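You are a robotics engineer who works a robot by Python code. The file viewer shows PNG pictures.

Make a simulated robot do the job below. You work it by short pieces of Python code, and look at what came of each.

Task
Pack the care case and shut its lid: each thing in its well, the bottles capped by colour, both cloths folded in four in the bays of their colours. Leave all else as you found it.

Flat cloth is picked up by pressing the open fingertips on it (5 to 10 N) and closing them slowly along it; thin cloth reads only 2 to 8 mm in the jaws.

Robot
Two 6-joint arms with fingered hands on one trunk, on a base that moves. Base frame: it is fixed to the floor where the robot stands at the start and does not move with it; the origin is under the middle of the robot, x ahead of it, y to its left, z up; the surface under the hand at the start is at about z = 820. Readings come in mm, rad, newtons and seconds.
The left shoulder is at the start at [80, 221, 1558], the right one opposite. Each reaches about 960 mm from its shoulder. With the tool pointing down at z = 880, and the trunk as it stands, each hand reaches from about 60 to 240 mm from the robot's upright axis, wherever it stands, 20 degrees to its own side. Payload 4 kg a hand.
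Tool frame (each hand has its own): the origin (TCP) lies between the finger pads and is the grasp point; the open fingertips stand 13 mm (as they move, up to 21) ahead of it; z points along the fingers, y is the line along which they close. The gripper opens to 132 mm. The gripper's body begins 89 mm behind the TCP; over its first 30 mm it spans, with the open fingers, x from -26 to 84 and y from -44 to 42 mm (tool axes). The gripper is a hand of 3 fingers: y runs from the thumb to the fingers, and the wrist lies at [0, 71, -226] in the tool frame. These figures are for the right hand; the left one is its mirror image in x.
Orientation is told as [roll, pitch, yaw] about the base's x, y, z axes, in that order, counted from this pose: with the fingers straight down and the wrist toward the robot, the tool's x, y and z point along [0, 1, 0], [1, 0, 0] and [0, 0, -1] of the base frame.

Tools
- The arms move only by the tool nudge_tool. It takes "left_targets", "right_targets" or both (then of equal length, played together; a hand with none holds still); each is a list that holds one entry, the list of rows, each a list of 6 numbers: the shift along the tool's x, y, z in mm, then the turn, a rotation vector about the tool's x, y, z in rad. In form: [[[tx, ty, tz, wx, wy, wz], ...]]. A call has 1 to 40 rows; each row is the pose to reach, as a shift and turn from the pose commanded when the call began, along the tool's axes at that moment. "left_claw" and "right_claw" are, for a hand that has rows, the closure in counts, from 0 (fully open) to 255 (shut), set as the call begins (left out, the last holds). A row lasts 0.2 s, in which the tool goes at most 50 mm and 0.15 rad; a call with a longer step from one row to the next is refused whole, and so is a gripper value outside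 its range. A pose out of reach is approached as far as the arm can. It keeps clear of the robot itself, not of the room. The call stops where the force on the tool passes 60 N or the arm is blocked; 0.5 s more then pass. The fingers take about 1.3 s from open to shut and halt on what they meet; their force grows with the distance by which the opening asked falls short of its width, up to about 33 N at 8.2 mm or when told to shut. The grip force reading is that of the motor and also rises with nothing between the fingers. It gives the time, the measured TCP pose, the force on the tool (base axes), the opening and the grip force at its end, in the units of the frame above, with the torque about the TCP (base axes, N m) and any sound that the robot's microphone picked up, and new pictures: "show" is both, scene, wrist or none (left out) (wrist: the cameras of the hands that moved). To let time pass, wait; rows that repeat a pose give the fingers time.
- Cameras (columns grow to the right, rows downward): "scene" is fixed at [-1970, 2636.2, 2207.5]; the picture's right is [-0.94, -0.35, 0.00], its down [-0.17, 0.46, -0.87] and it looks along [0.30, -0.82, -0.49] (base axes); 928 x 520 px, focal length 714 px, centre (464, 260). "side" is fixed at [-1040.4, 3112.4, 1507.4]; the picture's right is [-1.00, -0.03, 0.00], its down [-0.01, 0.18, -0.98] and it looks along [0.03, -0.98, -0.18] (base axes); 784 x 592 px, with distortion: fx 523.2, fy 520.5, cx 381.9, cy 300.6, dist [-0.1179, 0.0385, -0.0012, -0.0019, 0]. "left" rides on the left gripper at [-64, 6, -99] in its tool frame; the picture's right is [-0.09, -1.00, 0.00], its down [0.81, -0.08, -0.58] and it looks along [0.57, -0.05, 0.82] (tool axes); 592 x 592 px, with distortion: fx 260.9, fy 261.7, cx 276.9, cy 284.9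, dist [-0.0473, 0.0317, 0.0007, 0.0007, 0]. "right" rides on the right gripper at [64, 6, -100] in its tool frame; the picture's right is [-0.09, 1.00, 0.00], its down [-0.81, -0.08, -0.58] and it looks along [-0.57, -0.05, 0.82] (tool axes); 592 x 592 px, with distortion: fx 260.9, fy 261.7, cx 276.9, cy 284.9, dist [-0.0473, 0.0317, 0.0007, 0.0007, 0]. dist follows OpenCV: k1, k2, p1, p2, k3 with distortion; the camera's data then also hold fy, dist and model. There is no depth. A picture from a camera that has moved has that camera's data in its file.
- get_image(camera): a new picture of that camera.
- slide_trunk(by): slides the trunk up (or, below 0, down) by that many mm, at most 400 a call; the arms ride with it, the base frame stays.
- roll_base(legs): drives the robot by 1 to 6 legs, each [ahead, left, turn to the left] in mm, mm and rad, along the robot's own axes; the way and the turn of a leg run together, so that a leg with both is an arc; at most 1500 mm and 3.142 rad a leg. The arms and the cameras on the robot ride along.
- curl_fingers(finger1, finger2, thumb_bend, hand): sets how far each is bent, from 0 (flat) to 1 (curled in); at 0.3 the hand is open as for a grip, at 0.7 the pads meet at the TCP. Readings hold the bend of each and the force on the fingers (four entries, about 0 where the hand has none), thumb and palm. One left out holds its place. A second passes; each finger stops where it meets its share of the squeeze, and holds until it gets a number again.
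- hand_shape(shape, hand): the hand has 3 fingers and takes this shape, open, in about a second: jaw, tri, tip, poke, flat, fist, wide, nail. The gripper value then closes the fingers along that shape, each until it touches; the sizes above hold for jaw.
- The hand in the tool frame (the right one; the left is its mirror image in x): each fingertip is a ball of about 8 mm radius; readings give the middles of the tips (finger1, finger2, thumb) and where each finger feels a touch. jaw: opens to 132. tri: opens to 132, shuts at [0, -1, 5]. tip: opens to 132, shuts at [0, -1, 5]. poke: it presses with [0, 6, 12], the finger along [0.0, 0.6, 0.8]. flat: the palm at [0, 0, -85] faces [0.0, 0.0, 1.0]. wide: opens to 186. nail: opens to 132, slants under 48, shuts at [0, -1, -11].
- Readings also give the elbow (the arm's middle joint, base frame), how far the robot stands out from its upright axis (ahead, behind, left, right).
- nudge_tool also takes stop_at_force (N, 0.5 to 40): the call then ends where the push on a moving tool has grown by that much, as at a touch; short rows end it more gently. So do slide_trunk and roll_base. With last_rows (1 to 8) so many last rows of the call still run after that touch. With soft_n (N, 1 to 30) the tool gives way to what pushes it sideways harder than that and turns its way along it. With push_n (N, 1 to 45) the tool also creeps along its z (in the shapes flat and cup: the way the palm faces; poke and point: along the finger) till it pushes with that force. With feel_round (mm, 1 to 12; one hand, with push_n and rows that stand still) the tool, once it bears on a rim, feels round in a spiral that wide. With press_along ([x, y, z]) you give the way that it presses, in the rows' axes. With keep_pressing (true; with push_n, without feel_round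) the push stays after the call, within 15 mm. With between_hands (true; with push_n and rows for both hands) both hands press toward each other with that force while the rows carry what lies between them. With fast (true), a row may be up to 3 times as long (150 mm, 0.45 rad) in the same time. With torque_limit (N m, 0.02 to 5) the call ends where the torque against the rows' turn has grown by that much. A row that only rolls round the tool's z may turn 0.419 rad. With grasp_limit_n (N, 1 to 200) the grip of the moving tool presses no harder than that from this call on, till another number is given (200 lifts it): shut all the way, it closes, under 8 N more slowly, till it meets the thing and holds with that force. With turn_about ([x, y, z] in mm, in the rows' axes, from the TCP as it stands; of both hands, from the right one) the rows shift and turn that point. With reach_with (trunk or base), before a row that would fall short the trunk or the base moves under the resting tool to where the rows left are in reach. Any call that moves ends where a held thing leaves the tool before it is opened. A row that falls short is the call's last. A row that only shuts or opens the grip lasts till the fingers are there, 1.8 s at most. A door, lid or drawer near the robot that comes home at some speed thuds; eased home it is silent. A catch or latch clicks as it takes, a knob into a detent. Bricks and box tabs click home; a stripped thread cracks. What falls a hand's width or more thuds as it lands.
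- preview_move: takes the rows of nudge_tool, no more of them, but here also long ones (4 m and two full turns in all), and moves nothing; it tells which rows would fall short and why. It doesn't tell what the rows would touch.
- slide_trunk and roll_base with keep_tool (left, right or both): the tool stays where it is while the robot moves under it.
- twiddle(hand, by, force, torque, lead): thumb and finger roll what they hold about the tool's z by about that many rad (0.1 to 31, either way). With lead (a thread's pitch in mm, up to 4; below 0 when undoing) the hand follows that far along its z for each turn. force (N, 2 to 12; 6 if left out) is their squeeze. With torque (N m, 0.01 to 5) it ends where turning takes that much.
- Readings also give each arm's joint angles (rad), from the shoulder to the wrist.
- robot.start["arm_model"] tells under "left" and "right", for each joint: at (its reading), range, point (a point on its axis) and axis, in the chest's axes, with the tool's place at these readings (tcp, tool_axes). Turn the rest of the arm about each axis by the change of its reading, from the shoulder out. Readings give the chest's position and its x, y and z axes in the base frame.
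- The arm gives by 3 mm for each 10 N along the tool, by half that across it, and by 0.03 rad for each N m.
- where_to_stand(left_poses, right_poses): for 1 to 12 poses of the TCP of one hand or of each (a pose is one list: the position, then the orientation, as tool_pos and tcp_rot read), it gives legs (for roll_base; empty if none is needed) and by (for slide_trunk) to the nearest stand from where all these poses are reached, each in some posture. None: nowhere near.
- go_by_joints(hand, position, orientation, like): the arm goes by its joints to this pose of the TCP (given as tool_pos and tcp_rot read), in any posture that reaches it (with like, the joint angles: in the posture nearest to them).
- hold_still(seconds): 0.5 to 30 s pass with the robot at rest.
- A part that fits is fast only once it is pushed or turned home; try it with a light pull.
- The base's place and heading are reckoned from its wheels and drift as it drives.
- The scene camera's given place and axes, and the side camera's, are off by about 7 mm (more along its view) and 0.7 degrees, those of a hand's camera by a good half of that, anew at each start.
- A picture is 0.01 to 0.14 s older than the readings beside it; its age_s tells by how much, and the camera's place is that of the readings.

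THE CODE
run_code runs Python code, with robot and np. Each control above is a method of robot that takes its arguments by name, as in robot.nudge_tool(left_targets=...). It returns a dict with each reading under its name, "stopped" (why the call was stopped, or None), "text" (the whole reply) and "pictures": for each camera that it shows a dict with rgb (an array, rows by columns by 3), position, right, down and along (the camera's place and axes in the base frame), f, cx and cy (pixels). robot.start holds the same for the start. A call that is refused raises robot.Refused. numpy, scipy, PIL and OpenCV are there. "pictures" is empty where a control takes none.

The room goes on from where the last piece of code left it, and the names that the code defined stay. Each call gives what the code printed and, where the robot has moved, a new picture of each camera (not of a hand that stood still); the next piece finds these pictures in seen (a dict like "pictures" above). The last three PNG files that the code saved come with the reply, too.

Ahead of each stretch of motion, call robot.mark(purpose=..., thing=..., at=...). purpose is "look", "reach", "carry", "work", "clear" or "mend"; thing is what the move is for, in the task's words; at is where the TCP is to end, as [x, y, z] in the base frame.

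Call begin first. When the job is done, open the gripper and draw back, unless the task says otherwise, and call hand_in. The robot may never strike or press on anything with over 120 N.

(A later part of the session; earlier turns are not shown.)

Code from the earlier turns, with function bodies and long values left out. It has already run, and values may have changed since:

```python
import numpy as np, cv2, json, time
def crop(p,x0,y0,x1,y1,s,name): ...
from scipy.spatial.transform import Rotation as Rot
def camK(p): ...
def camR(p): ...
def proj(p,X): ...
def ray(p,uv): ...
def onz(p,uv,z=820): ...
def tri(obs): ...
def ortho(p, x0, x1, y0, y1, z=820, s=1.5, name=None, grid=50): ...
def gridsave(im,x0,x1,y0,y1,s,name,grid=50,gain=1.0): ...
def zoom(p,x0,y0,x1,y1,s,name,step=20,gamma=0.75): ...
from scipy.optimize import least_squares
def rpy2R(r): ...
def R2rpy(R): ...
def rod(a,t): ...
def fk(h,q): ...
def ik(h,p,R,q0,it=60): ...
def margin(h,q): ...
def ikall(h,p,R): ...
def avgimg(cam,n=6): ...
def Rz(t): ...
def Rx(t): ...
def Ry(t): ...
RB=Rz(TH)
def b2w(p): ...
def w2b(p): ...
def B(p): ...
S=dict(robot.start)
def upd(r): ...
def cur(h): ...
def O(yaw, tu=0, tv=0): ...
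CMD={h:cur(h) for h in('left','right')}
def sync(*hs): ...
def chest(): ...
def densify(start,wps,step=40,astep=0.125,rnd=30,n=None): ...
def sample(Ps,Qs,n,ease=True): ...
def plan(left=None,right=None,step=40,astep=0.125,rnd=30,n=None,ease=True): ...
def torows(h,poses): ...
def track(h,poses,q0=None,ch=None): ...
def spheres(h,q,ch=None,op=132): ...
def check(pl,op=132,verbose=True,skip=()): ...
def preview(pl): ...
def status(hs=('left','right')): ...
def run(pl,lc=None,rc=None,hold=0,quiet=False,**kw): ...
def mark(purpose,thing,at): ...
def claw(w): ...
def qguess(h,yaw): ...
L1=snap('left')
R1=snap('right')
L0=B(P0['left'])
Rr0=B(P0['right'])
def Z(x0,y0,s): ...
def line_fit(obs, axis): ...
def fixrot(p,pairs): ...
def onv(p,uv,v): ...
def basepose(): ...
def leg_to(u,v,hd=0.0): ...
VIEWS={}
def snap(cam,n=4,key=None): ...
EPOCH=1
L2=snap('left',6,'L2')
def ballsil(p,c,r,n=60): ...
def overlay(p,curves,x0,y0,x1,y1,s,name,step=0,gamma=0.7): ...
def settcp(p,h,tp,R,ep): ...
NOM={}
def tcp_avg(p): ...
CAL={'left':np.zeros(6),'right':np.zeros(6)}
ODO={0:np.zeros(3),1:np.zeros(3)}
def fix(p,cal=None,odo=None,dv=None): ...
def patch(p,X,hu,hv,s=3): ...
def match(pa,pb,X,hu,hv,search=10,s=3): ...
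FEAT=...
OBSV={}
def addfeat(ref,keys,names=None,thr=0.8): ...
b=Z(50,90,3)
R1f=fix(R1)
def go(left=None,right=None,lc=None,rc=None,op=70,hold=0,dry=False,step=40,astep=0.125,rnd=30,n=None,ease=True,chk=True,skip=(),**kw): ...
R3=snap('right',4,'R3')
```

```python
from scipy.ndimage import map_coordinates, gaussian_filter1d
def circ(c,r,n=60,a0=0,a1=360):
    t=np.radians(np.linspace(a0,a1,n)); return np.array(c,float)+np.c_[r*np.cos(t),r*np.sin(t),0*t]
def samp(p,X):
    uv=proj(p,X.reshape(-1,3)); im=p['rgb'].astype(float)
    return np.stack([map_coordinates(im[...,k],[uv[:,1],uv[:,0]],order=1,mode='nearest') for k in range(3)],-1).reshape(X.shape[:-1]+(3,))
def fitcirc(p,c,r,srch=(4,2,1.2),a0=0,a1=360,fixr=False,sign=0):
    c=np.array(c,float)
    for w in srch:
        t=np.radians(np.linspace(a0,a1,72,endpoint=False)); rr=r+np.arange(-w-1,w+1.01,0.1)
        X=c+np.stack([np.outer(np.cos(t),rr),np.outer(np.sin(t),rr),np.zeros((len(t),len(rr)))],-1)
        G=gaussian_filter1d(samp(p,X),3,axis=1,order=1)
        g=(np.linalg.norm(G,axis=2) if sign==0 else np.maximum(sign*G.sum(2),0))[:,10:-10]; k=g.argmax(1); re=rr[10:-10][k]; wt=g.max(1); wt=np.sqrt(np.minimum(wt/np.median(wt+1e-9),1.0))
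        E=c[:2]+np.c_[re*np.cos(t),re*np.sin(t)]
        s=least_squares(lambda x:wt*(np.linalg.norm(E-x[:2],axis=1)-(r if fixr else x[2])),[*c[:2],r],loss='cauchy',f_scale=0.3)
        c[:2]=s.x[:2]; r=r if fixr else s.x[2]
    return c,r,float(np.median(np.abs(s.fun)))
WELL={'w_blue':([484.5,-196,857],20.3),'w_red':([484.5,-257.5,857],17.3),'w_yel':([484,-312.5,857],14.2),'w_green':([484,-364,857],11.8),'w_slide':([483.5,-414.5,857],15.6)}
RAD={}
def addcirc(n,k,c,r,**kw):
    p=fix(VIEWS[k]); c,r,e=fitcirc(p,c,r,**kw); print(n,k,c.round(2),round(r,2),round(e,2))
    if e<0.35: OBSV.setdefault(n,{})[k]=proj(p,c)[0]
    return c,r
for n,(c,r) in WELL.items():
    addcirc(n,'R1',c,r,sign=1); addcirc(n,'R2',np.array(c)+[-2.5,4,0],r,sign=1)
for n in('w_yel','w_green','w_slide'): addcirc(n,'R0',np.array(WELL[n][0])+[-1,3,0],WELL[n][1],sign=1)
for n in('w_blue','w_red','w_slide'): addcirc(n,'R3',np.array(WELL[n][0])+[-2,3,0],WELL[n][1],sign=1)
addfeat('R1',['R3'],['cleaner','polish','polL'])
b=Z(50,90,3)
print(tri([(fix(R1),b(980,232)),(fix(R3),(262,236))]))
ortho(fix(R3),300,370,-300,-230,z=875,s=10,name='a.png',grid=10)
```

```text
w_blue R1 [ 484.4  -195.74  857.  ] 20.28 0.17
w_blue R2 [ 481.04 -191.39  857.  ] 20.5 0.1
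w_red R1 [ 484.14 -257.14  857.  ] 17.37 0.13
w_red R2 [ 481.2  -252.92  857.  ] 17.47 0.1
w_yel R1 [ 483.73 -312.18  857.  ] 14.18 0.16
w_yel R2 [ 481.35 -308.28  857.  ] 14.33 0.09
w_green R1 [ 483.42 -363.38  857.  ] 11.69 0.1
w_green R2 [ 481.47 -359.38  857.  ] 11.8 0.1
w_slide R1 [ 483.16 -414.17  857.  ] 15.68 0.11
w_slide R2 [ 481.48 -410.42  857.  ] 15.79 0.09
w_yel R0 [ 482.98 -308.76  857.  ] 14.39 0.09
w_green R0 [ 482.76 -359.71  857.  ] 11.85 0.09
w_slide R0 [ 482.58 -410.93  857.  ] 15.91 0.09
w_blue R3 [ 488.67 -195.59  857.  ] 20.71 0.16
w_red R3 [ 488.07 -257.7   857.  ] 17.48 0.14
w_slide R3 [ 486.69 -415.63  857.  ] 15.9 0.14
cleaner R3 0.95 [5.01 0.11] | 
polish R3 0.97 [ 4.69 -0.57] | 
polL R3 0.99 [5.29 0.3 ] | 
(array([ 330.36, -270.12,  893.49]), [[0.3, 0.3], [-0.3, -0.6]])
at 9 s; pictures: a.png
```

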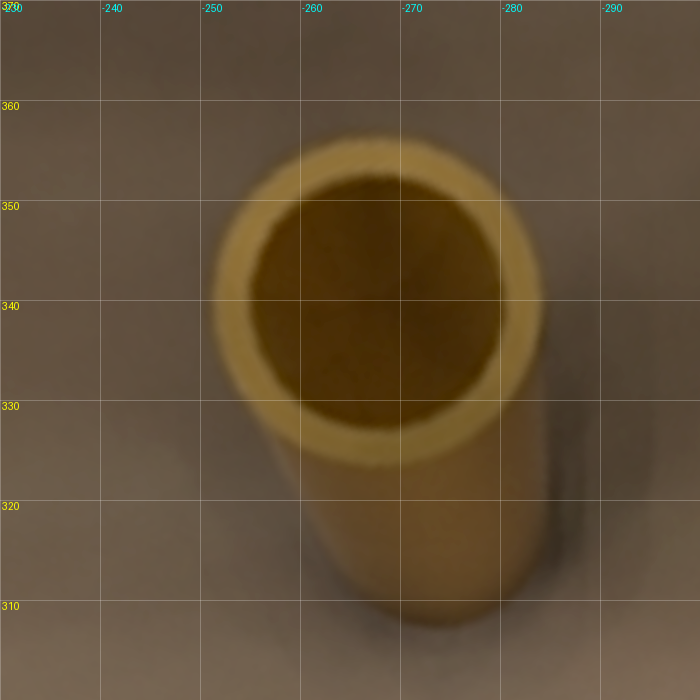

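```python
L3=snap('left',4,'L3'); print(L2['position'],L3['position'],L2['along'],L3['along'], S['chest position'],S['chest axes'])
for k in('R1','R3'):
    p=fix(VIEWS[k]); c=onz(p,b(980,232) if k=='R1' else (262,236),888); addcirc('slide_in',k,c,11.5,sign=1,srch=(1.5,1))
c,_=addcirc('redcap','R1',onz(fix(R1),b(431,293),838),10); addcirc('redcap','R0',onz(fix(Rr0),(163.25,297.25),838),10,srch=(2,1))
GROUPZ={'foam':['cleaner','polish','oil','lube','slide','wax','picks']+list(WELL),'floor':['flanL','flanR','polL','polR']}
PTS={}
def BA(hands=('left','right'),sig=0.35,verbose=True):
    obs={n:{k:uv for k,uv in o.items() if VIEWS[k]['hand'] in hands} for n,o in OBSV.items()}
    obs={n:o for n,o in obs.items() if len(o)>=2}; names=list(obs); keys=sorted({k for o in obs.values() for k in o}); eps=sorted({VIEWS[k]['epoch'] for k in keys}-{EPOCH})
    X0=[tri([(fix(VIEWS[k]),uv) for k,uv in obs[n].items()])[0] if n not in PTS else PTS[n] for n in names]
    def unpack(x):
        cal={'left':x[0:6],'right':x[6:12]}; i=12; odo={EPOCH:np.zeros(3)}
        for e in eps: odo[e]=x[i:i+3]; i+=3
        dv={k:x[i+6*j:i+6*j+6] for j,k in enumerate(keys)}; i+=6*len(keys)
        return cal,odo,dv,x[i:].reshape(-1,3)
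    sc=np.array([1,1,1,1e-3,1e-3,1e-3])
    def f(x,rep=False):
        cal,odo,dv,X=unpack(x); res=[]
        for k in keys:
            p=VIEWS[k]; q=fix(p,cal[p['hand']]*sc,odo[p['epoch']]*[1,1,1e-3],dv[k]*sc); ii=[i for i,n in enumerate(names) if k in obs[n]]
            e=(proj(q,X[ii])-np.array([obs[names[i]][k] for i in ii])); 
            if rep: print(k,len(ii),'rms %.2f'%np.sqrt((e**2).mean()),'dv',dv[k].round(1))
            e=e.ravel()/sig; res.append(np.sign(e)*np.sqrt(8*np.log1p(e*e/8))); res.append(dv[k]/[0.6,0.6,0.6,1.3,1.3,1.3])
        for h in cal: res.append(cal[h]/[2.5,2.5,2.5,5,5,5])
        for e in eps: res.append(odo[e]/[6,6,12])
        for g,ns in GROUPZ.items():
            z=np.array([X[names.index(n),2] for n in ns if n in names])
            if len(z): res.append((z-z.mean())/0.2)
        return np.concatenate(res)
    x0=np.r_[np.zeros(12+3*len(eps)+6*len(keys)),np.ravel(X0)]
    s=least_squares(f,x0,max_nfev=25); cal,odo,dv,X=unpack(s.x)
    sd=np.sqrt(np.diag(np.linalg.pinv(s.jac.T@s.jac)))
    if verbose: f(s.x,True)
    for h,o in(('left',0),('right',6)):
        if h in hands: CAL[h]=cal[h]*sc; print(h,cal[h].round(1),'+-',sd[o:o+6].round(1))
    for e in odo: ODO[e]=odo[e]*[1,1,1e-3]
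    print('odo',{e:o.round(1).tolist() for e,o in odo.items()})
    for n,x in zip(names,X): PTS[n]=x
    print({n:x.round(1).tolist() for n,x in zip(names,X)})
for k,o in OBSV.items():
    o.pop('L2',None)
BA(('right',))
```

```text
[ 547.88   67.71 1114.6 ] [ 544.65   70.81 1116.3 ] [ 0.54 -0.18 -0.82] [ 0.54 -0.19 -0.82] [157.4, -125.3, 1558.8] [[0.9526, 0.3042, -0.0012], [-0.3042, 0.9526, 0.0001], [0.0012, 0.0003, 1.0]]
slide_in R1 [ 331.51 -268.44  888.  ] 11.49 0.1
slide_in R3 [ 333.98 -269.39  888.  ] 11.69 0.01
redcap R1 [ 367.81 -435.53  838.  ] 10.57 0.11
redcap R0 [ 366.08 -432.8   838.  ] 10.39 0.2
R0 10 rms 0.06 dv [-0.1 -0.1  0.5 -0.   0.1  0.1]
R1 18 rms 0.06 dv [ 0.1  0.1  0.1  0.2 -0.1 -0. ]
R2 15 rms 0.05 dv [ 0.1 -0.2 -0.4 -0.2 -0.1 -0.5]
R3 7 rms 0.08 dv [-0.1  0.2 -0.2 -0.5  0.4  0.6]
right [-3.9  0.6 -0.   4.2  4.4 -3.6] +- [0.8 0.7 2.5 1.6 2.  2.9]
odo {1: [0.0, 0.0, 0.0], 0: [1.1, 2.3, 3.6]}
{'cleaner': [529.0, -196.4, 861.7], 'polish': [529.2, -255.9, 861.8], 'oil': [528.9, -310.6, 861.7], 'lube': [529.7, -360.4, 861.7], 'slide': [530.2, -409.5, 861.7], 'wax': [530.8, -461.5, 861.7], 'picks': [530.4, -512.8, 861.7], 'flanL': [657.4, -399.8, 837.8], 'flanR': [658.7, -497.9, 837.8], 'polL': [654.9, -204.3, 837.8], 'polR': [656.1, -301.9, 837.8], 'w_blue': [483.6, -196.3, 861.7], 'w_red': [483.9, -256.2, 861.7], 'w_yel': [484.2, -310.1, 861.6], 'w_green': [484.5, -360.0, 861.6], 'w_slide': [484.6, -410.0, 861.6], 'slide_in': [334.9, -267.9, 891.6], 'redcap': [371.5, -431.8, 843.7]}
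at 9 s; pictures: none, as the robot has not moved
```

```python
p=fix(R3); print(fitcirc(p,PTS['slide_in'],14.5,srch=(1,0.7)))
for z in(818,821,824,827): print(z,fitcirc(p,[334.9,-267.9,z],14.5,a0=130,a1=290,srch=(2,1),fixr=True))
def syncv(p): CMD[p['hand']]=fix(p)['tcpc']
syncv(R3)
def gp(c,R,dy=1.5,z=None):
    c=np.array(c,float); 
    if z is not None: c[2]=z
    return c-R[:,1]*dy
Rg=O(120); g=gp(PTS['slide_in'],Rg,1.8,877)
mark('reach','the slide',g)
go(right=[(g+[0,0,30],Rg),(g,Rg)],rc=claw(48),step=20,rnd=10,chk=False)
def grip(h,force=12,w=0,rows=3,**kw):
    r=run({h:[CMD[h]]*rows},**{('lc' if h=='left' else 'rc'):claw(w)},grasp_limit_n=force,**kw); print('tips',S[h+'_fingertips'],S[h+'_finger forces']); return r
r=grip('right',12)
```

```text
(array([ 335.09, -268.02,  891.56]), np.float64(14.521811328832657), 0.007664122820349462)
818 (array([ 337.59, -267.3 ,  818.  ]), 14.5, 0.1315276687396702)
821 (array([ 336.91, -267.52,  821.  ]), 14.5, 0.11140678585469233)
824 (array([ 336.22, -267.64,  824.  ]), 14.5, 0.12325874722112214)
827 (array([ 335.52, -267.79,  827.  ]), 14.5, 0.11407872399441388)
  > right joints allow a turn about the tool's z of: [0.524, -1.571]
right pos [ 335.6 -268.6  875.8] rpy [ -0.2   0.1 119.7] F [-0.3  0.7  0. ] M [0.02 0.   0.03] w 46.7 gf 0.0 dcmd [-0.2  0.9 -1.2]
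  > right joints allow a turn about the tool's z of: [0.524, -1.571]
right pos [ 336.1 -267.4  874.8] rpy [ -0.2   0.1 119.7] F [ 0.1 -0.  -0.6] M [ 0.   -0.02 -0.02] w 22.2 gf 11.4 dcmd [ 0.3  2.1 -2.2]
tips [[11.8, 17.9, 5.0], [-11.2, 18.1, 4.7], [0.2, -18.6, 2.3]] [5.6, 6.3, 0.0, 0.0, 11.4, 0.1]
at 12 s; pictures: scene, right, side
```

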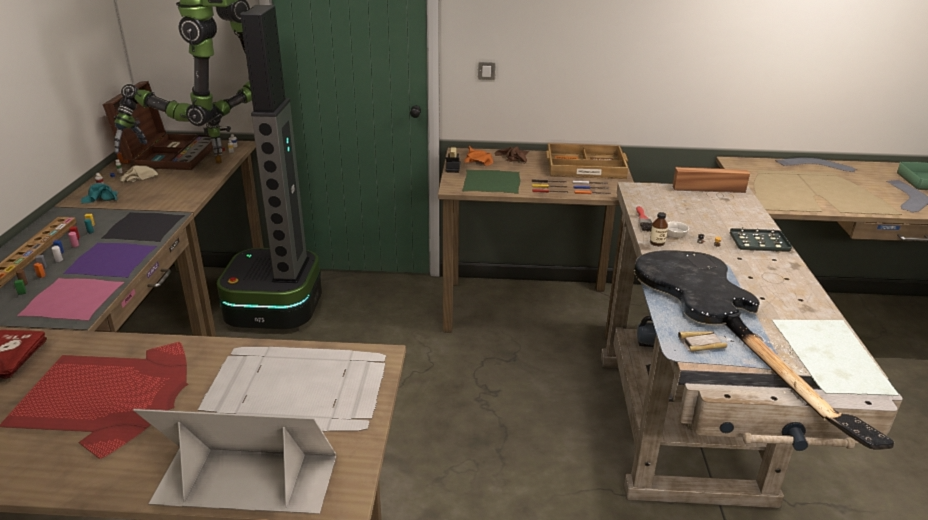

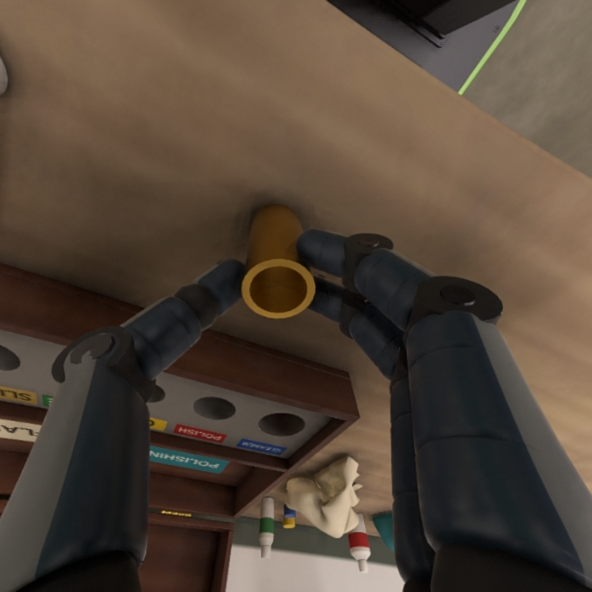

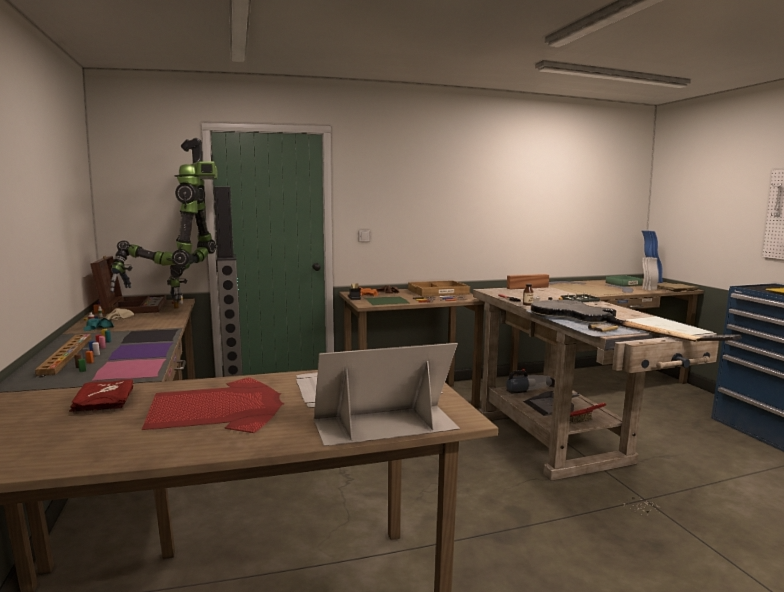

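```python
R4=snap('right',4,'R4'); p=fix(R4); t,R=p['tcpc']
for z in(889,891.6,894): print(fitcirc(p,onz(p,(278,289),z),14.5,srch=(1.5,0.7)))
for z in(820,824,828): print(z,fitcirc(p,[335,-268,z],14.5,a0=150,a1=270,srch=(3,1),fixr=True))
ctop,_,_=fitcirc(p,onz(p,(278,289),891.6),14.5,srch=(1.5,0.7)); held=R.T@(ctop-t); print('held',held,t)
syncv(R4)
W=PTS['w_slide']; Rg=O(120); tgt=np.r_[(W-Rg@held)[:2],t[2]+(W[2]-824)+12]
mark('carry','the slide',tgt)
go(right=[([t[0],t[1],945],Rg),([tgt[0]-10,tgt[1]+10,950],Rg),(tgt,Rg)],op=30)
R5=snap('right',4,'R5')
```

```text
(array([ 337.26, -266.18,  889.  ]), np.float64(15.030091759681488), 0.08319076169154194)
(array([ 335.53, -266.97,  891.6 ]), np.float64(14.575935546246123), 0.0897279472626531)
(array([ 333.94, -267.7 ,  894.  ]), np.float64(14.159133306899506), 0.0918546841764172)
820 (array([ 338.08, -267.19,  820.  ]), 14.5, 0.22247523167510863)
824 (array([ 336.97, -267.66,  824.  ]), 14.5, 0.1322487829425399)
828 (array([ 335.85, -268.1 ,  828.  ]), 14.5, 0.11134888294930434)
held [ -0.71   1.1  -16.21] [ 335.5  -268.27  875.38]
right 10 rows; ikerr 0.000 margin 0.16 dq 0.16 qend [-0.13 -0.32  1.88 -0.66 -1.32 -1.87] {'bench': (62, 'fing', 0), 'rightwall': (47, 'upper', 1), 'case': (39, 'fing', 9)}
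 arm-arm (130, 'fore', 'wrist', 1)
  > right joints allow a turn about the tool's z of: [1.047, -0.873]
right pos [ 485.6 -410.4  925.8] rpy [  0.3   0.2 120.3] F [ 0.8 -0.2 -1.5] M [-0.01  0.03  0.  ] w 22.1 gf 11.6 dcmd [1.  0.9 0.8]
at 15 s; pictures: scene, right, side
```

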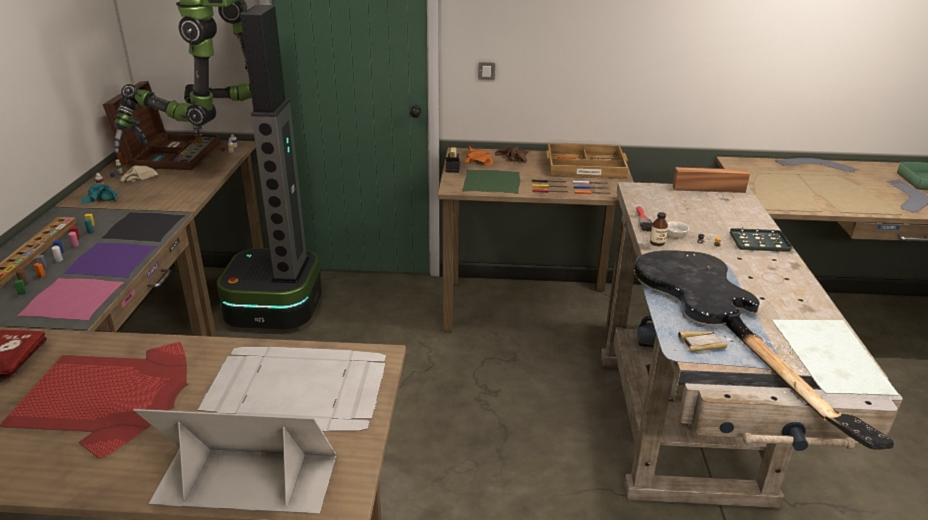

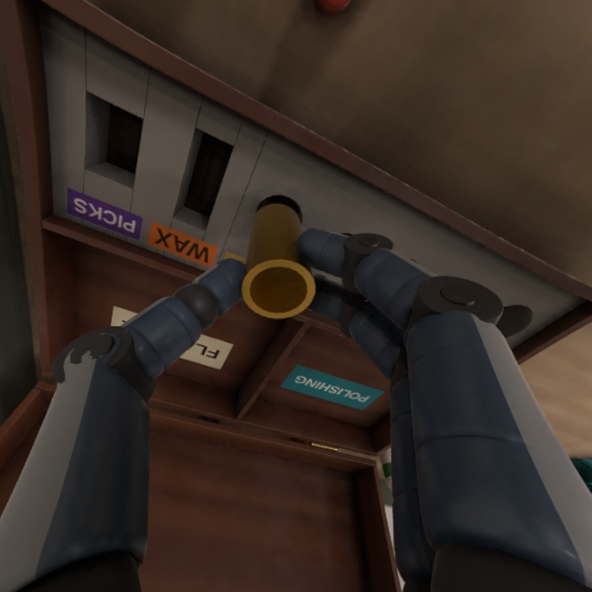

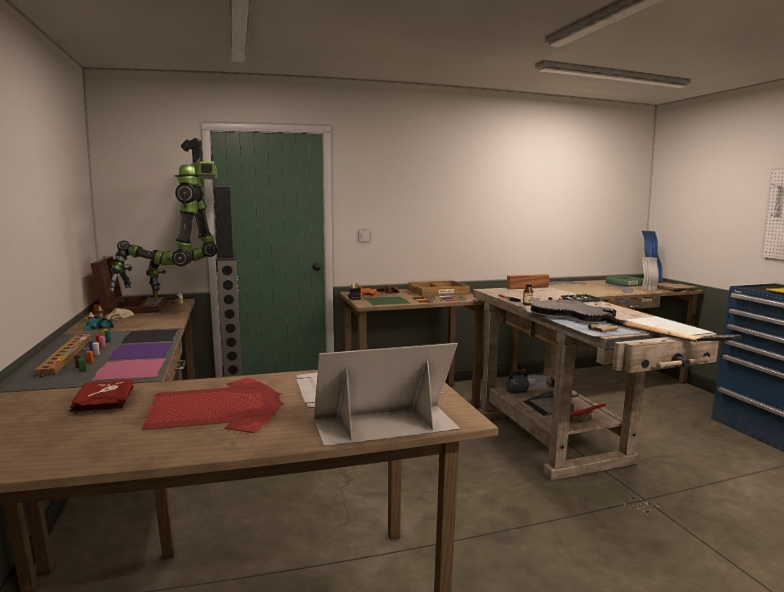

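```python
p=fix(R5); t,R=p['tcpc']; ct=t+R@held
ctop,r_,_=fitcirc(p,ct,14.5,srch=(1.5,0.7)); print('top',ctop,r_)
cw,rw,e=fitcirc(p,W,15.45,a0=135,a1=285,srch=(2,1),fixr=True,sign=1); print('well',cw,e)
for hh in(64,67,70): print(hh,fitcirc(p,ct-[0,0,hh],14.5,a0=140,a1=280,srch=(2,1),fixr=True,sign=-1))
overlay(p,[proj(p,circ(cw,15.45)),proj(p,circ(ctop,14.5)),proj(p,circ(ctop-[0,0,66],14.5))],220,175,340,325,6,'a.png')
```

```text
top [ 485.37 -409.    942.16] 14.519799820355034
well [ 485.67 -409.41  861.59] 0.08796809260116414
64 (array([ 485.31, -410.66,  878.16]), 14.5, 0.004803335635287682)
67 (array([ 486.11, -410.28,  875.16]), 14.5, 0.08807440351193468)
70 (array([ 486.9 , -409.88,  872.16]), 14.5, 0.10623735913612187)
at 15 s; pictures: a.png
```

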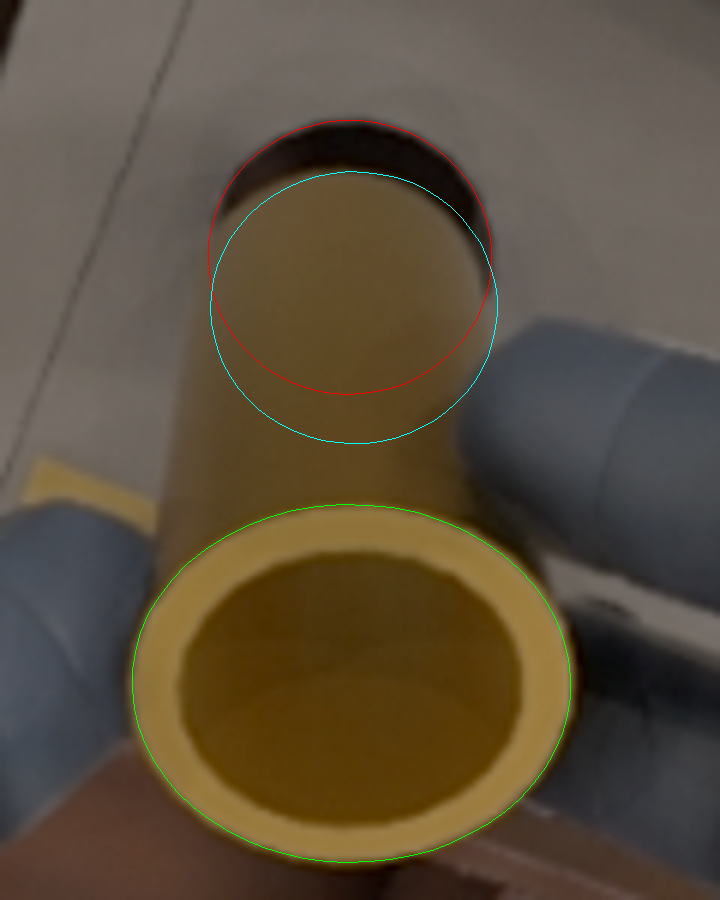

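```python
syncv(R5); t,R=CMD['right']; d=np.array([-0.1,0.7,0])
mark('carry','the slide',t+d-[0,0,42])
def down(h,d,dist,f=5,step=5,R=None,**kw):
    t,R0_=CMD[h]; R=R0_ if R is None else R; n=int(np.ceil(dist/step))
    return run({h:[(t+np.array(d)*min(1,(i+1)/2)-[0,0,dist*(i+1)/n],R) for i in range(n)]},stop_at_force=f,**kw)
r=down('right',d,46,f=4,step=4.5)
```

```text
STOPPED: stopped in row 11 (right hand): the force on the tool changed by as much as was asked; the commanded pose now lies on the row's line, as far along as the tool got
  > right joints allow a turn about the tool's z of: [1.222, -0.873] | stopped in row 11 (right hand): the force on the tool changed by as much as was asked; the commanded pose now lies on the row's line, as far along as the tool got
right pos [ 486.6 -408.5  883.2] rpy [  0.3   0.2 120.2] F [-1.6  0.2  0.3] M [ 0.01 -0.    0.01] w 22.7 gf 12.5 dcmd [0. 0. 0.]
at 18 s; pictures: scene, right, side
```

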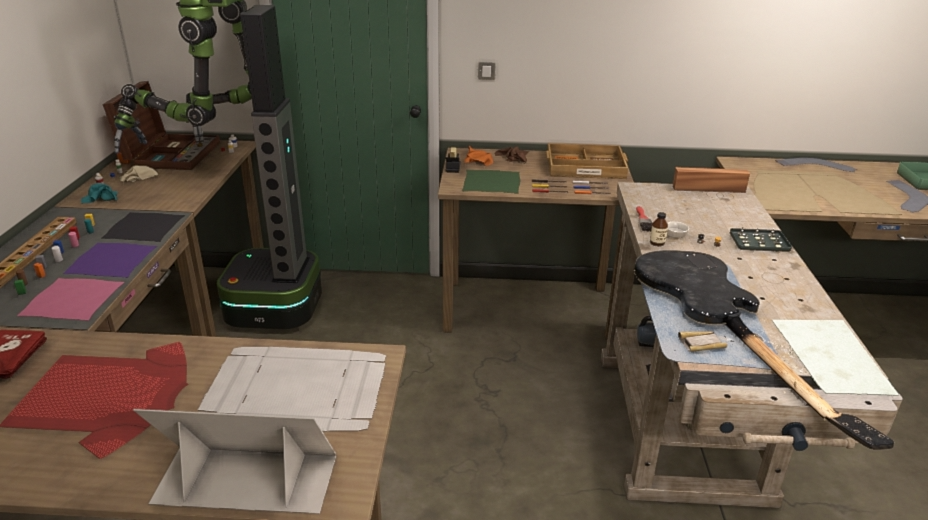

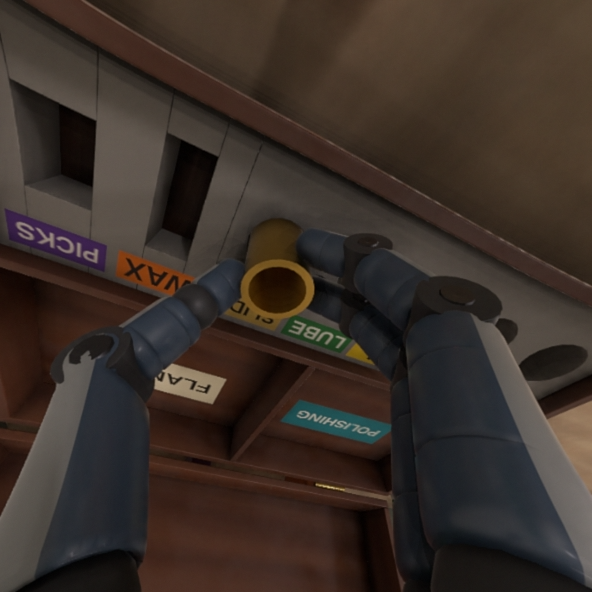

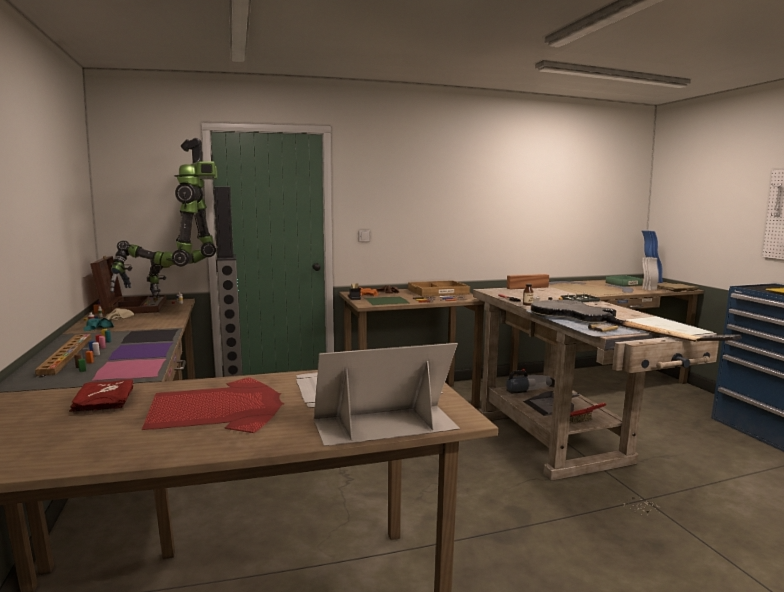

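```python
ZB=824.5
b=Z(50,90,3); a=Z(100,220,4)
print('blue neck',*tri([(fix(Rr0),a(228,680)),(fix(R1),b(97,194))]))
yb=onz(fix(R1),b(410,137),896); print(yb)
def release(h,w,rows=2): return run({h:[CMD[h]]*rows},**{('lc' if h=='left' else 'rc'):claw(w)},quiet=True)
mark('clear','the slide',CMD['right'][0]+[0,0,50])
release('right',44)
t,R=CMD['right']; Rg=O(100)
mark('reach','the oil bottle',[yb[0],yb[1],930])
go(right=[(t+[0,0,62],R),([yb[0]+30,yb[1],948],Rg),([yb[0],yb[1],930],Rg)],op=50)
R6=snap('right',4,'R6')
```

```text
blue neck [ 336.23 -500.14  893.1 ] [[0.3, 0.7], [1.0, -0.3]]
[ 319.27 -416.27  896.  ]
  > right joints allow a turn about the tool's z of: [1.222, -0.873]
right 8 rows; ikerr 0.000 margin 0.44 dq 0.12 qend [-0.32 -0.69  2.11 -0.69 -1.56 -1.36] {'bench': (70, 'fing', 0), 'case': (18, 'fing', 0)}
 arm-arm (246, 'fore', 'wrist', 2)
  > right joints allow a turn about the tool's z of: [0.873, -0.873]
right pos [ 319.3 -418.4  929.9] rpy [  0.3   0.  100. ] F [0.  0.1 0.3] M [-0.04 -0.04  0.02] w 45.7 gf 0.0 dcmd [ 0.  -2.2 -0.1]
at 22 s; pictures: scene, right, side
```

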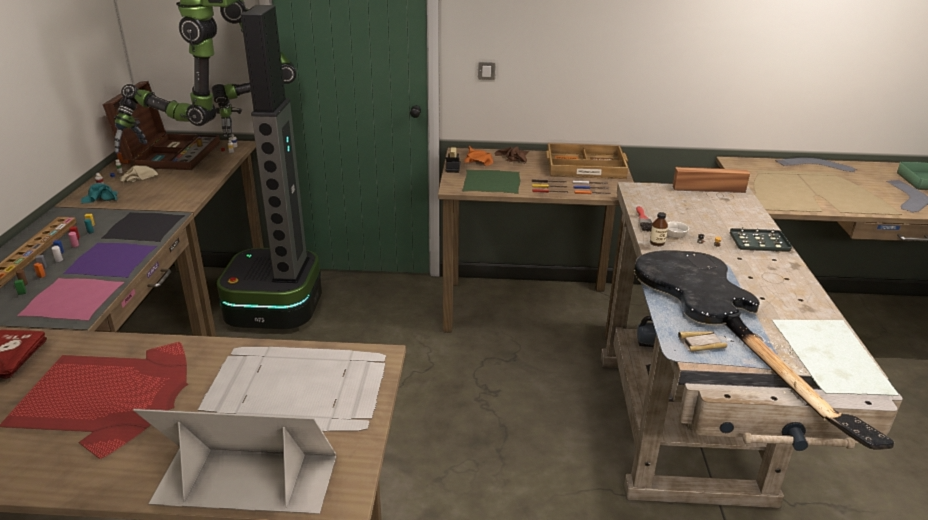

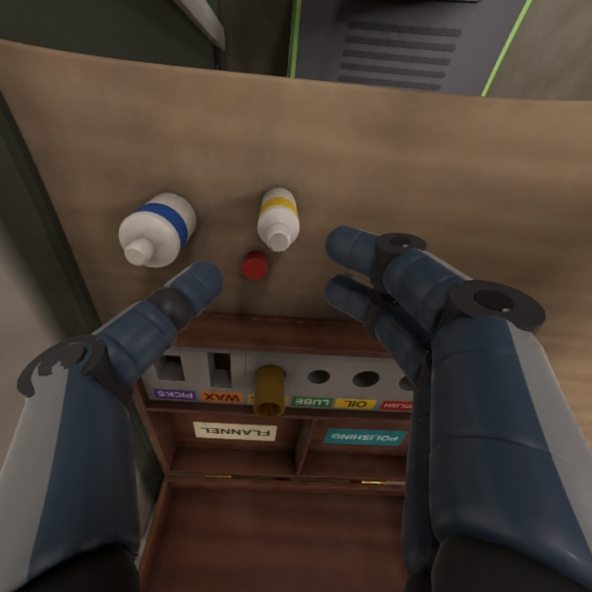

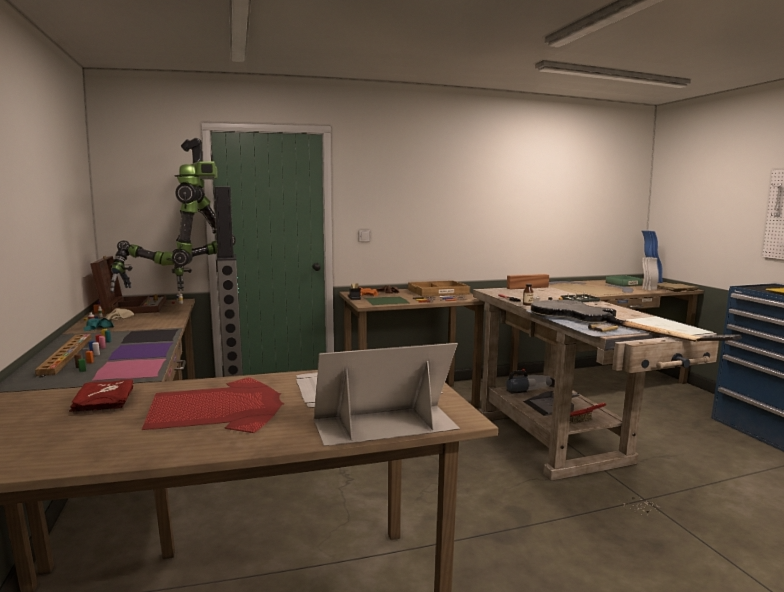

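```python
p=fix(R6)
print('yel neck',*tri([(fix(R1),b(410,137)),(p,(279,241))]))
print('blue neck',*tri([(fix(Rr0),a(228,680)),(fix(R1),b(97,194)),(p,(135,254))]))
for k,uv in(('R6',(279,241)),('R1',b(410,137))): addcirc('yneck',k,onz(fix(VIEWS[k]),uv,894),5.7,srch=(1.5,0.8))
addcirc('redcap','R6',onz(p,(255,267),843),10.3,srch=(2,1))
addcirc('w_green','R6',PTS['w_green'],11.5,sign=1);addcirc('w_yel','R6',PTS['w_yel'],14,sign=1)
addfeat('R1',['R6','R5'],['wax','picks'])
BA(('right',))
p=fix(R6); y=PTS['yneck']
print('base',fitcirc(p,[y[0],y[1],ZB],13,a0=100,a1=280,srch=(2,1)))
overlay(p,[proj(p,circ(y,5.7)),proj(p,circ([y[0],y[1],ZB],13)),proj(p,circ([y[0],y[1],876],13)),proj(p,circ(PTS['redcap'],10.3)),proj(p,circ(np.r_[PTS['redcap'][:2],ZB],10.3))],110,175,320,290,6,'a.png')
```

```text
yel neck [ 319.4  -416.16  897.38] [[-0.4, 0.4], [0.5, -0.5]]
blue neck [ 336.46 -500.27  893.51] [[0.5, 1.1], [0.6, 0.1], [1.2, -0.8]]
yneck R6 [ 322.08 -416.81  894.  ] 5.83 0.2
yneck R1 [ 319.8  -417.48  894.  ] 6.26 0.18
redcap R6 [ 372.1  -432.53  843.  ] 10.53 0.12
w_green R6 [ 484.84 -360.38  861.64] 11.52 0.17
w_yel R6 [ 484.53 -310.27  861.64] 13.91 0.17
wax R6 0.98 [4.5  0.45] | wax R5 0.91 [0.06 1.78] | 
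picks R6 0.84 [ 4.41 -0.33] | picks R5 0.8 [0.04 0.88] | 
R0 10 rms 0.17 dv [-0.1 -0.2  1.  -0.9 -0.1 -0.7]
R1 19 rms 0.72 dv [ 0.2  0.2 -0.3  0.4  0.1  0.9]
R2 15 rms 0.24 dv [-0.4 -1.   0.4 -1.1  0.6 -1.2]
R3 7 rms 0.11 dv [-0.7 -0.3 -0.9  0.2  1.2 -0.6]
R5 1 rms 0.24 dv [ 1.   0.7  0.5  0.1 -0.4  0.4]
R6 6 rms 0.67 dv [ 0.1  0.6 -0.6 -1.2 -0.4  1.4]
right [-4.5  1.5 -0.2  8.9  7.4 -2.8] +- [0.7 0.7 2.5 1.6 1.9 2.4]
odo {1: [0.0, 0.0, 0.0], 0: [0.9, 1.9, 3.1]}
{'cleaner': [528.3, -197.2, 860.6], 'polish': [528.9, -256.5, 860.6], 'oil': [528.6, -311.1, 860.6], 'lube': [529.4, -361.3, 860.6], 'slide': [529.9, -410.6, 860.6], 'wax': [529.9, -463.8, 860.3], 'picks': [529.7, -515.4, 860.3], 'flanL': [658.1, -401.2, 836.0], 'flanR': [659.8, -500.2, 836.0], 'polL': [655.0, -205.1, 836.0], 'polR': [656.6, -302.7, 836.0], 'w_blue': [483.2, -196.9, 860.5], 'w_red': [483.4, -256.7, 860.6], 'w_yel': [483.6, -310.5, 860.6], 'w_green': [483.9, -360.7, 860.7], 'w_slide': [484.0, -411.0, 860.7], 'slide_in': [334.9, -267.8, 889.5], 'redcap': [370.9, -432.1, 844.6], 'yneck': [319.2, -416.1, 900.0]}
base (array([ 322.49, -416.73,  824.5 ]), np.float64(13.412578069253385), 0.06999415227699401)
at 22 s; pictures: a.png
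```

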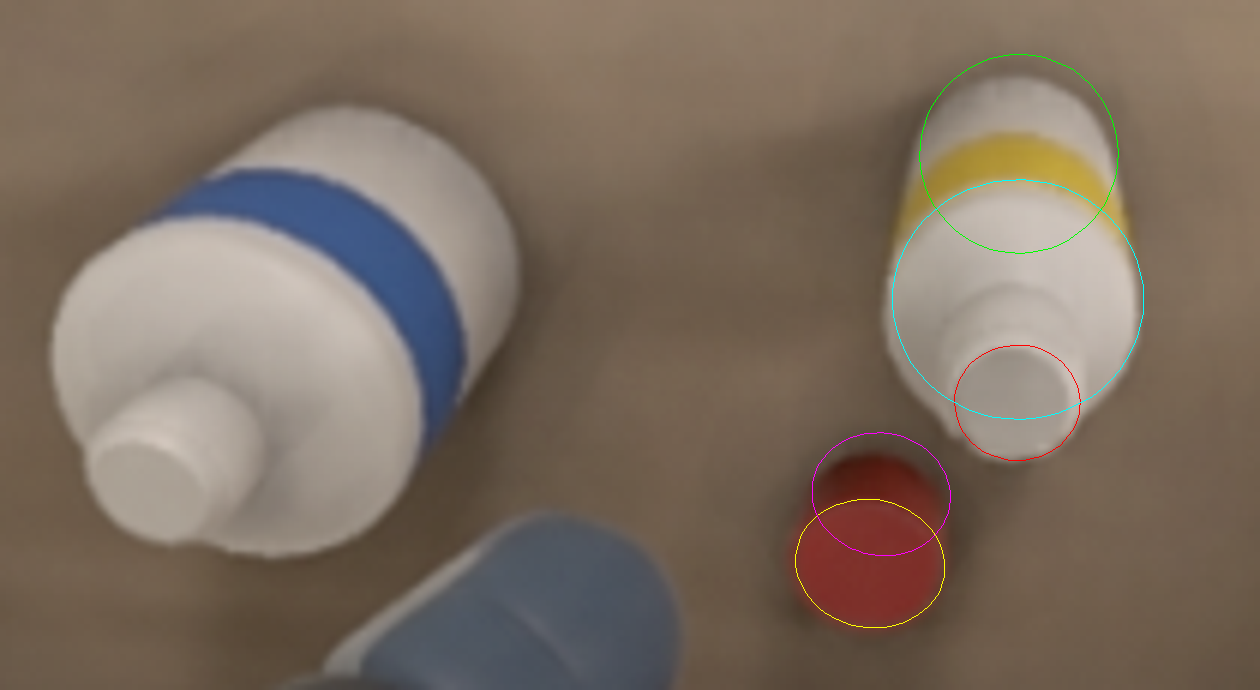

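```python
CAL['right']=np.array([-3.9,0.6,0,4.2e-3,4.4e-3,-3.6e-3]); ODO[0]=np.array([1.1,2.3,3.6e-3])
def addfeat(ref,keys,names=None,thr=0.86,verbose=False):
    for n,(X,hu,hv) in FEAT.items():
        if names and n not in names: continue
        pa=fix(VIEWS[ref]); o=OBSV.setdefault(n,{})
        z=PTS[n][2] if n in PTS else X[2]
        if ref not in o: o[ref]=proj(pa,[X[0],X[1],z])[0]
        X=onz(pa,o[ref],z)
        for k in keys:
            uv,sc=match(pa,fix(VIEWS[k]),X,hu,hv)
            if sc>thr: o[k]=uv
            else: o.pop(k,None)
            if verbose and sc>thr: print(n,k,round(float(sc),2),(onz(fix(VIEWS[k]),uv,X[2])-X)[:2],end=' | ')
for n in('wax','picks'): PTS[n][2]=861.7
addfeat('R1',['R0','R2','R3','R4','R5','R6'],verbose=True); print()
OBSV.pop('yneck'); PTS.pop('yneck')
BA(('right',))
p=fix(R6)
for z in(822,825,828,831):
    print(z,'ybase',fitcirc(p,[322,-416.7,z],13,a0=100,a1=280,srch=(2,1),fixr=True)[0],'capbase',fitcirc(p,np.r_[PTS['redcap'][:2],z],10.3,a0=100,a1=250,srch=(3,1),fixr=True,sign=1)[0])
```

```text
cleaner R3 0.95 [1.86 0.07] | cleaner R4 0.94 [2.78 1.48] | polish R2 0.92 [-1.12  1.13] | polish R3 0.97 [ 1.57 -0.24] | polish R4 0.96 [2.57 1.  ] | oil R0 0.86 [-0.97  0.01] | oil R2 0.94 [-1.04  0.94] | oil R6 0.97 [2.09 0.91] | lube R0 0.91 [-0.72  0.2 ] | lube R2 0.93 [-0.78  0.8 ] | lube R6 0.95 [2.04 0.54] | slide R0 0.89 [-0.75  0.21] | slide R2 0.9 [-0.74  0.65] | wax R0 0.95 [0.24 0.49] | wax R2 0.94 [0.14 0.22] | wax R5 0.91 [1.55 0.48] | wax R6 0.98 [ 1.21 -0.49] | flanL R0 0.97 [-1.15  0.16] | flanL R2 0.98 [-0.97  0.83] | flanL R5 0.99 [2.05 1.38] | flanL R6 0.99 [2.93 0.24] | flanR R2 0.97 [-0.75  0.83] | flanR R6 0.99 [ 2.98 -0.35] | polL R2 0.98 [-0.93  1.45] | polL R3 0.99 [ 2.6  -0.07] | polL R4 0.98 [4.92 1.38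] | polL R5 0.98 [2.34 3.18] | polL R6 0.96 [2.93 1.67] | polR R2 0.97 [-0.82  1.18] | polR R3 0.99 [ 2.47 -0.52] | polR R5 0.98 [2.3  2.38] | polR R6 0.98 [3.29 1.19] | 
R0 9 rms 0.07 dv [-0.2 -0.1  0.6 -0.   0.1  0.1]
R1 17 rms 0.06 dv [ 0.2  0.1  0.3  0.1 -0.5  0. ]
R2 14 rms 0.05 dv [ 0.4 -0.  -0.2 -0.1 -0.4 -0.4]
R3 8 rms 0.08 dv [-0.1  0.3  0.  -0.4  0.1  0.7]
R4 3 rms 0.07 dv [ 0.  -0.3 -0.2 -0.   0.3 -0.2]
R5 4 rms 0.06 dv [-0.6 -0.3 -0.5 -0.3  0.5  0. ]
R6 10 rms 0.09 dv [ 0.2  0.3 -0.2  0.1  0.2  0. ]
right [-3.8  0.6  0.   4.   5.  -4.6] +- [0.7 0.7 2.5 1.4 1.9 2.3]
odo {1: [0.0, 0.0, 0.0], 0: [1.1, 2.4, 3.8]}
{'cleaner': [528.9, -196.0, 861.6], 'polish': [529.3, -255.5, 861.7], 'oil': [528.9, -310.4, 861.7], 'lube': [529.8, -360.2, 861.6], 'slide': [530.4, -409.2, 861.6], 'wax': [526.1, -464.6, 861.7], 'flanL': [657.7, -399.4, 837.7], 'flanR': [659.1, -497.7, 837.7], 'polL': [654.9, -203.8, 837.7], 'polR': [656.3, -301.4, 837.7], 'w_blue': [483.5, -196.0, 861.6], 'w_red': [483.9, -255.9, 861.6], 'w_yel': [484.2, -309.9, 861.5], 'w_green': [484.5, -359.8, 861.5], 'w_slide': [484.8, -409.8, 861.5], 'slide_in': [334.8, -267.8, 891.5], 'redcap': [371.6, -431.9, 843.5]}
822 ybase [ 322.32 -416.57  822.  ] capbase [ 375.25 -432.79  822.  ]
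825 ybase [ 321.61 -416.66  825.  ] capbase [ 373.75 -432.68  825.  ]
828 ybase [ 320.92 -416.71  828.  ] capbase [ 372.2  -432.47  828.  ]
831 ybase [ 320.23 -416.76  831.  ] capbase [ 370.69 -432.27  831.  ]
at 22 s; pictures: none, as the robot has not moved
```

```python
ZB=828.0; ZF=861.6
syncv(R6); Rg=O(100); yb=np.array([320.9,-416.7,ZB]); g=gp(yb,Rg,1.3,872)
mark('reach','the oil bottle',g)
go(right=[(g+[0,0,32],Rg),(g,Rg)],step=20,rnd=10,chk=False)
grip('right',12)
R7=snap('right',4,'R7'); p=fix(R7); t,R=p['tcpc']
cb,rb,e=fitcirc(p,yb,13,a0=110,a1=270,srch=(2,1),fixr=True); print(cb,e); held=R.T@(cb-t); print(held)
overlay(p,[proj(p,circ(cb,13)),proj(p,circ(cb+[0,0,49],13)),proj(p,circ(cb+[0,0,68],5.7)),proj(p,circ(cb+[0,0,54],7))],220,185,340,335,6,'a.png')
```

```text
> right joints allow a turn about the tool's z of: [1.396, -0.873]
right pos [ 322.2 -416.1  872.3] rpy [ -0.3  -0.1 100. ] F [1.3 0.5 0. ] M [ 0.   -0.02 -0.01] w 45.7 gf 0.1 dcmd [1.1 1.9 0.3]
  > right joints allow a turn about the tool's z of: [1.396, -0.873]
right pos [ 322.  -416.1  872.4] rpy [ -0.3  -0.1 100. ] F [ 0.4 -0.5 -0.3] M [ 0.01 -0.01 -0.01] w 19.1 gf 8.7 dcmd [0.9 1.8 0.4]
tips [[12.4, 16.9, 4.3], [-12.2, 15.0, 4.8], [-0.6, -19.1, 3.9]] [3.6, 2.7, 0.1, 0.0, 6.4, 0.1]
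[ 321.75 -417.09  828.  ] 0.07992947831770335
[-0.06 -0.45 44.3 ]
at 25 s; pictures: scene, right, side, a.png
```

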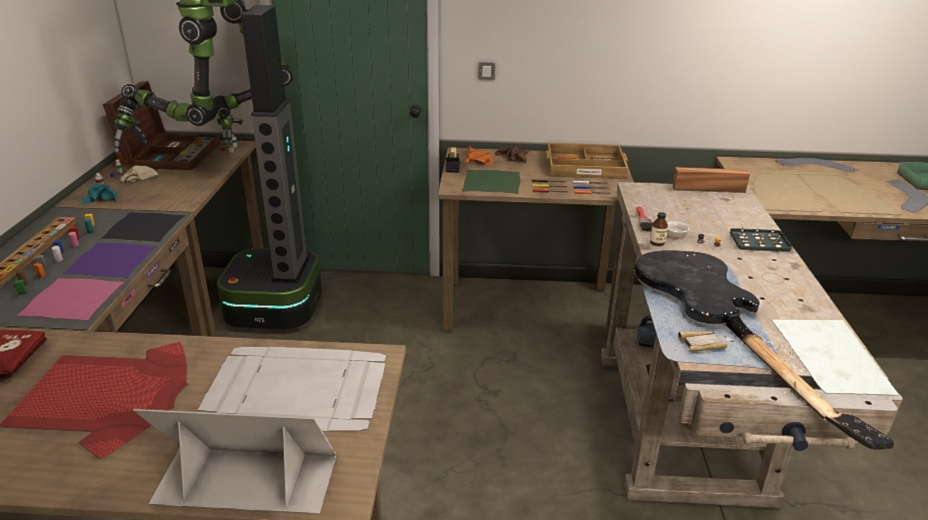

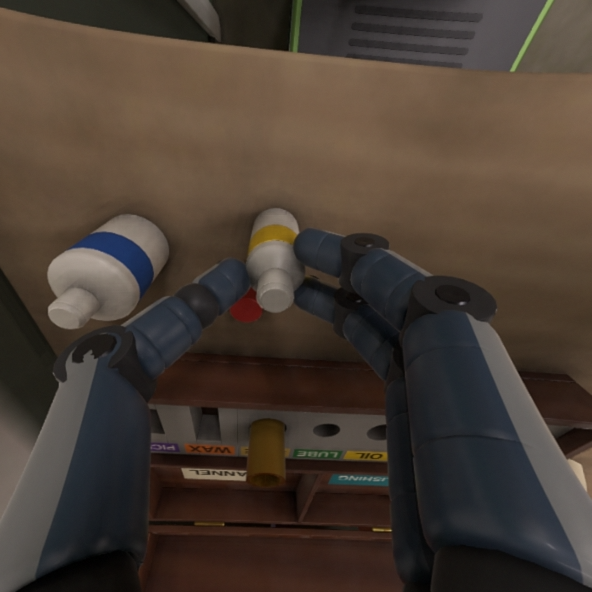

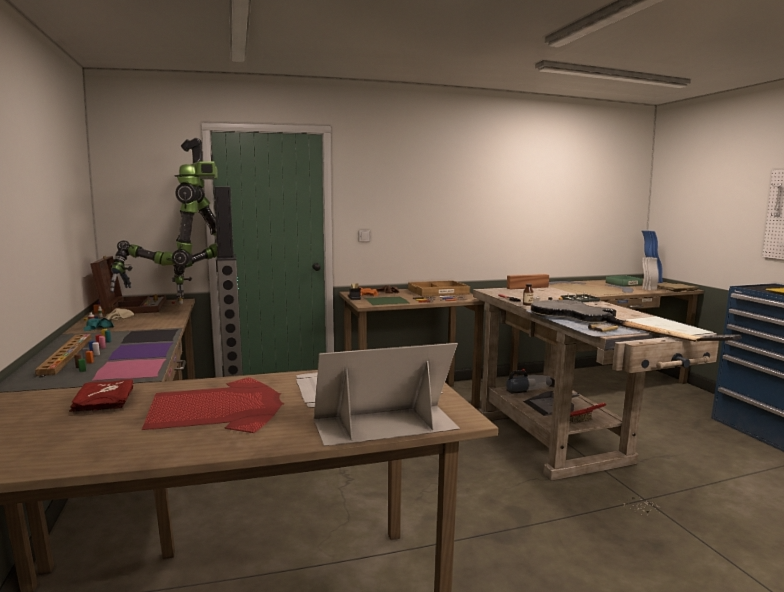

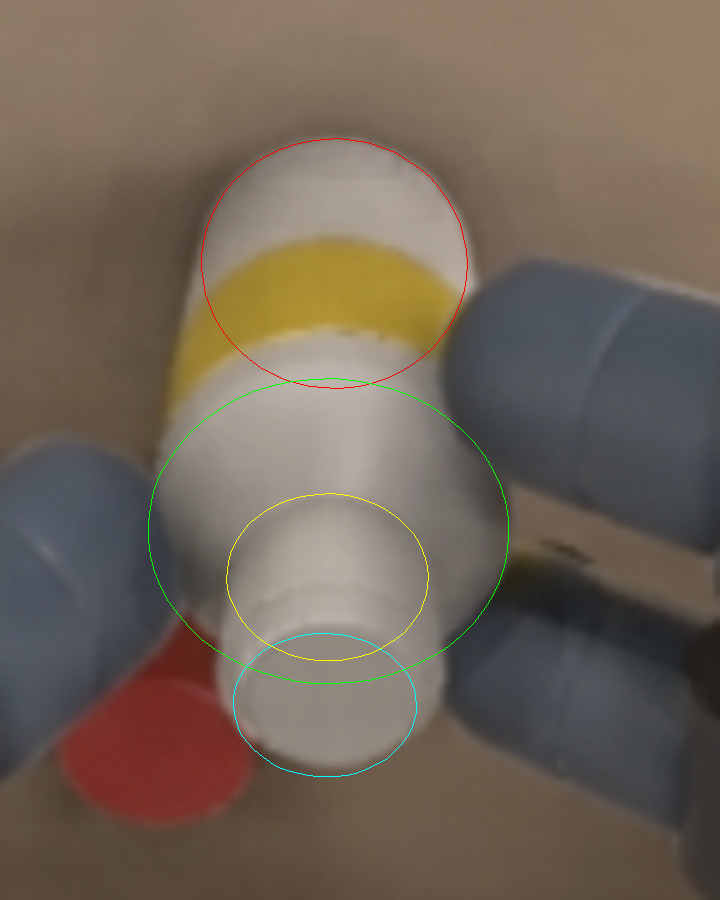

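```python
def overwell(h,W,held,Rg,gap=10): return np.r_[(W-Rg@held)[:2],ZF+held[2]+gap]
syncv(R7); t,R=CMD['right']; W=PTS['w_yel']; Rg=O(115); tgt=overwell('right',W,held,Rg)
mark('carry','the oil bottle',tgt)
go(right=[([t[0],t[1],940],R),([tgt[0]-10,tgt[1]-5,945],Rg),(tgt,Rg)],op=30)
def align(h,key,W,rw,held,rb,sb=0,name='a.png'):
    q=snap(h,4,key); p=fix(q); t,R=p['tcpc']; cb0=t+R@held
    az=np.degrees(np.arctan2(*(p['position']-W)[1::-1]))
    cw,_,e=fitcirc(p,W,rw,a0=az-70,a1=az+70,srch=(3,1),fixr=True,sign=1)
    cb,_,e2=fitcirc(p,cb0,rb,a0=az-70,a1=az+70,srch=(1.5,0.8),fixr=True,sign=sb)
    print('well',cw,round(e,2),'(model',W,') foot',cb,round(e2,2),'(expected',cb0,') delta',(cw-cb)[:2])
    u,v=proj(p,cb)[0].astype(int)
    if name: overlay(p,[proj(p,circ(cw,rw)),proj(p,circ(cb,rb))],u-60,v-50,u+60,v+60,5,name)
    syncv(q); return np.r_[(cw-cb)[:2],0],cb[2]
d,zb=align('right','R8',W,14,held,13,-1)
```

```text
right 10 rows; ikerr 0.000 margin 0.34 dq 0.10 qend [-0.48 -0.21  1.77 -0.7  -1.6  -1.52] {'bench': (58, 'fing', 0), 'case': (30, 'fing', 9)}
 arm-arm (152, 'fore', 'wrist', 8)
  > right joints allow a turn about the tool's z of: [0.698, -1.222]
right pos [ 483.5 -308.7  916. ] rpy [ -0.1   0.  114.9] F [ 0.4 -0.3  0.5] M [0.03 0.01 0.01] w 17.9 gf 9.3 dcmd [-0.5  0.8  0.1]
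well [ 484.65 -308.88  861.55] 0.08 (model [ 484.23 -309.88  861.55] ) foot [ 484.33 -309.13  871.87] 0.06 (expected [ 484.41 -308.92  871.87] ) delta [0.32 0.25]
at 29 s; pictures: scene, right, side, a.png
```

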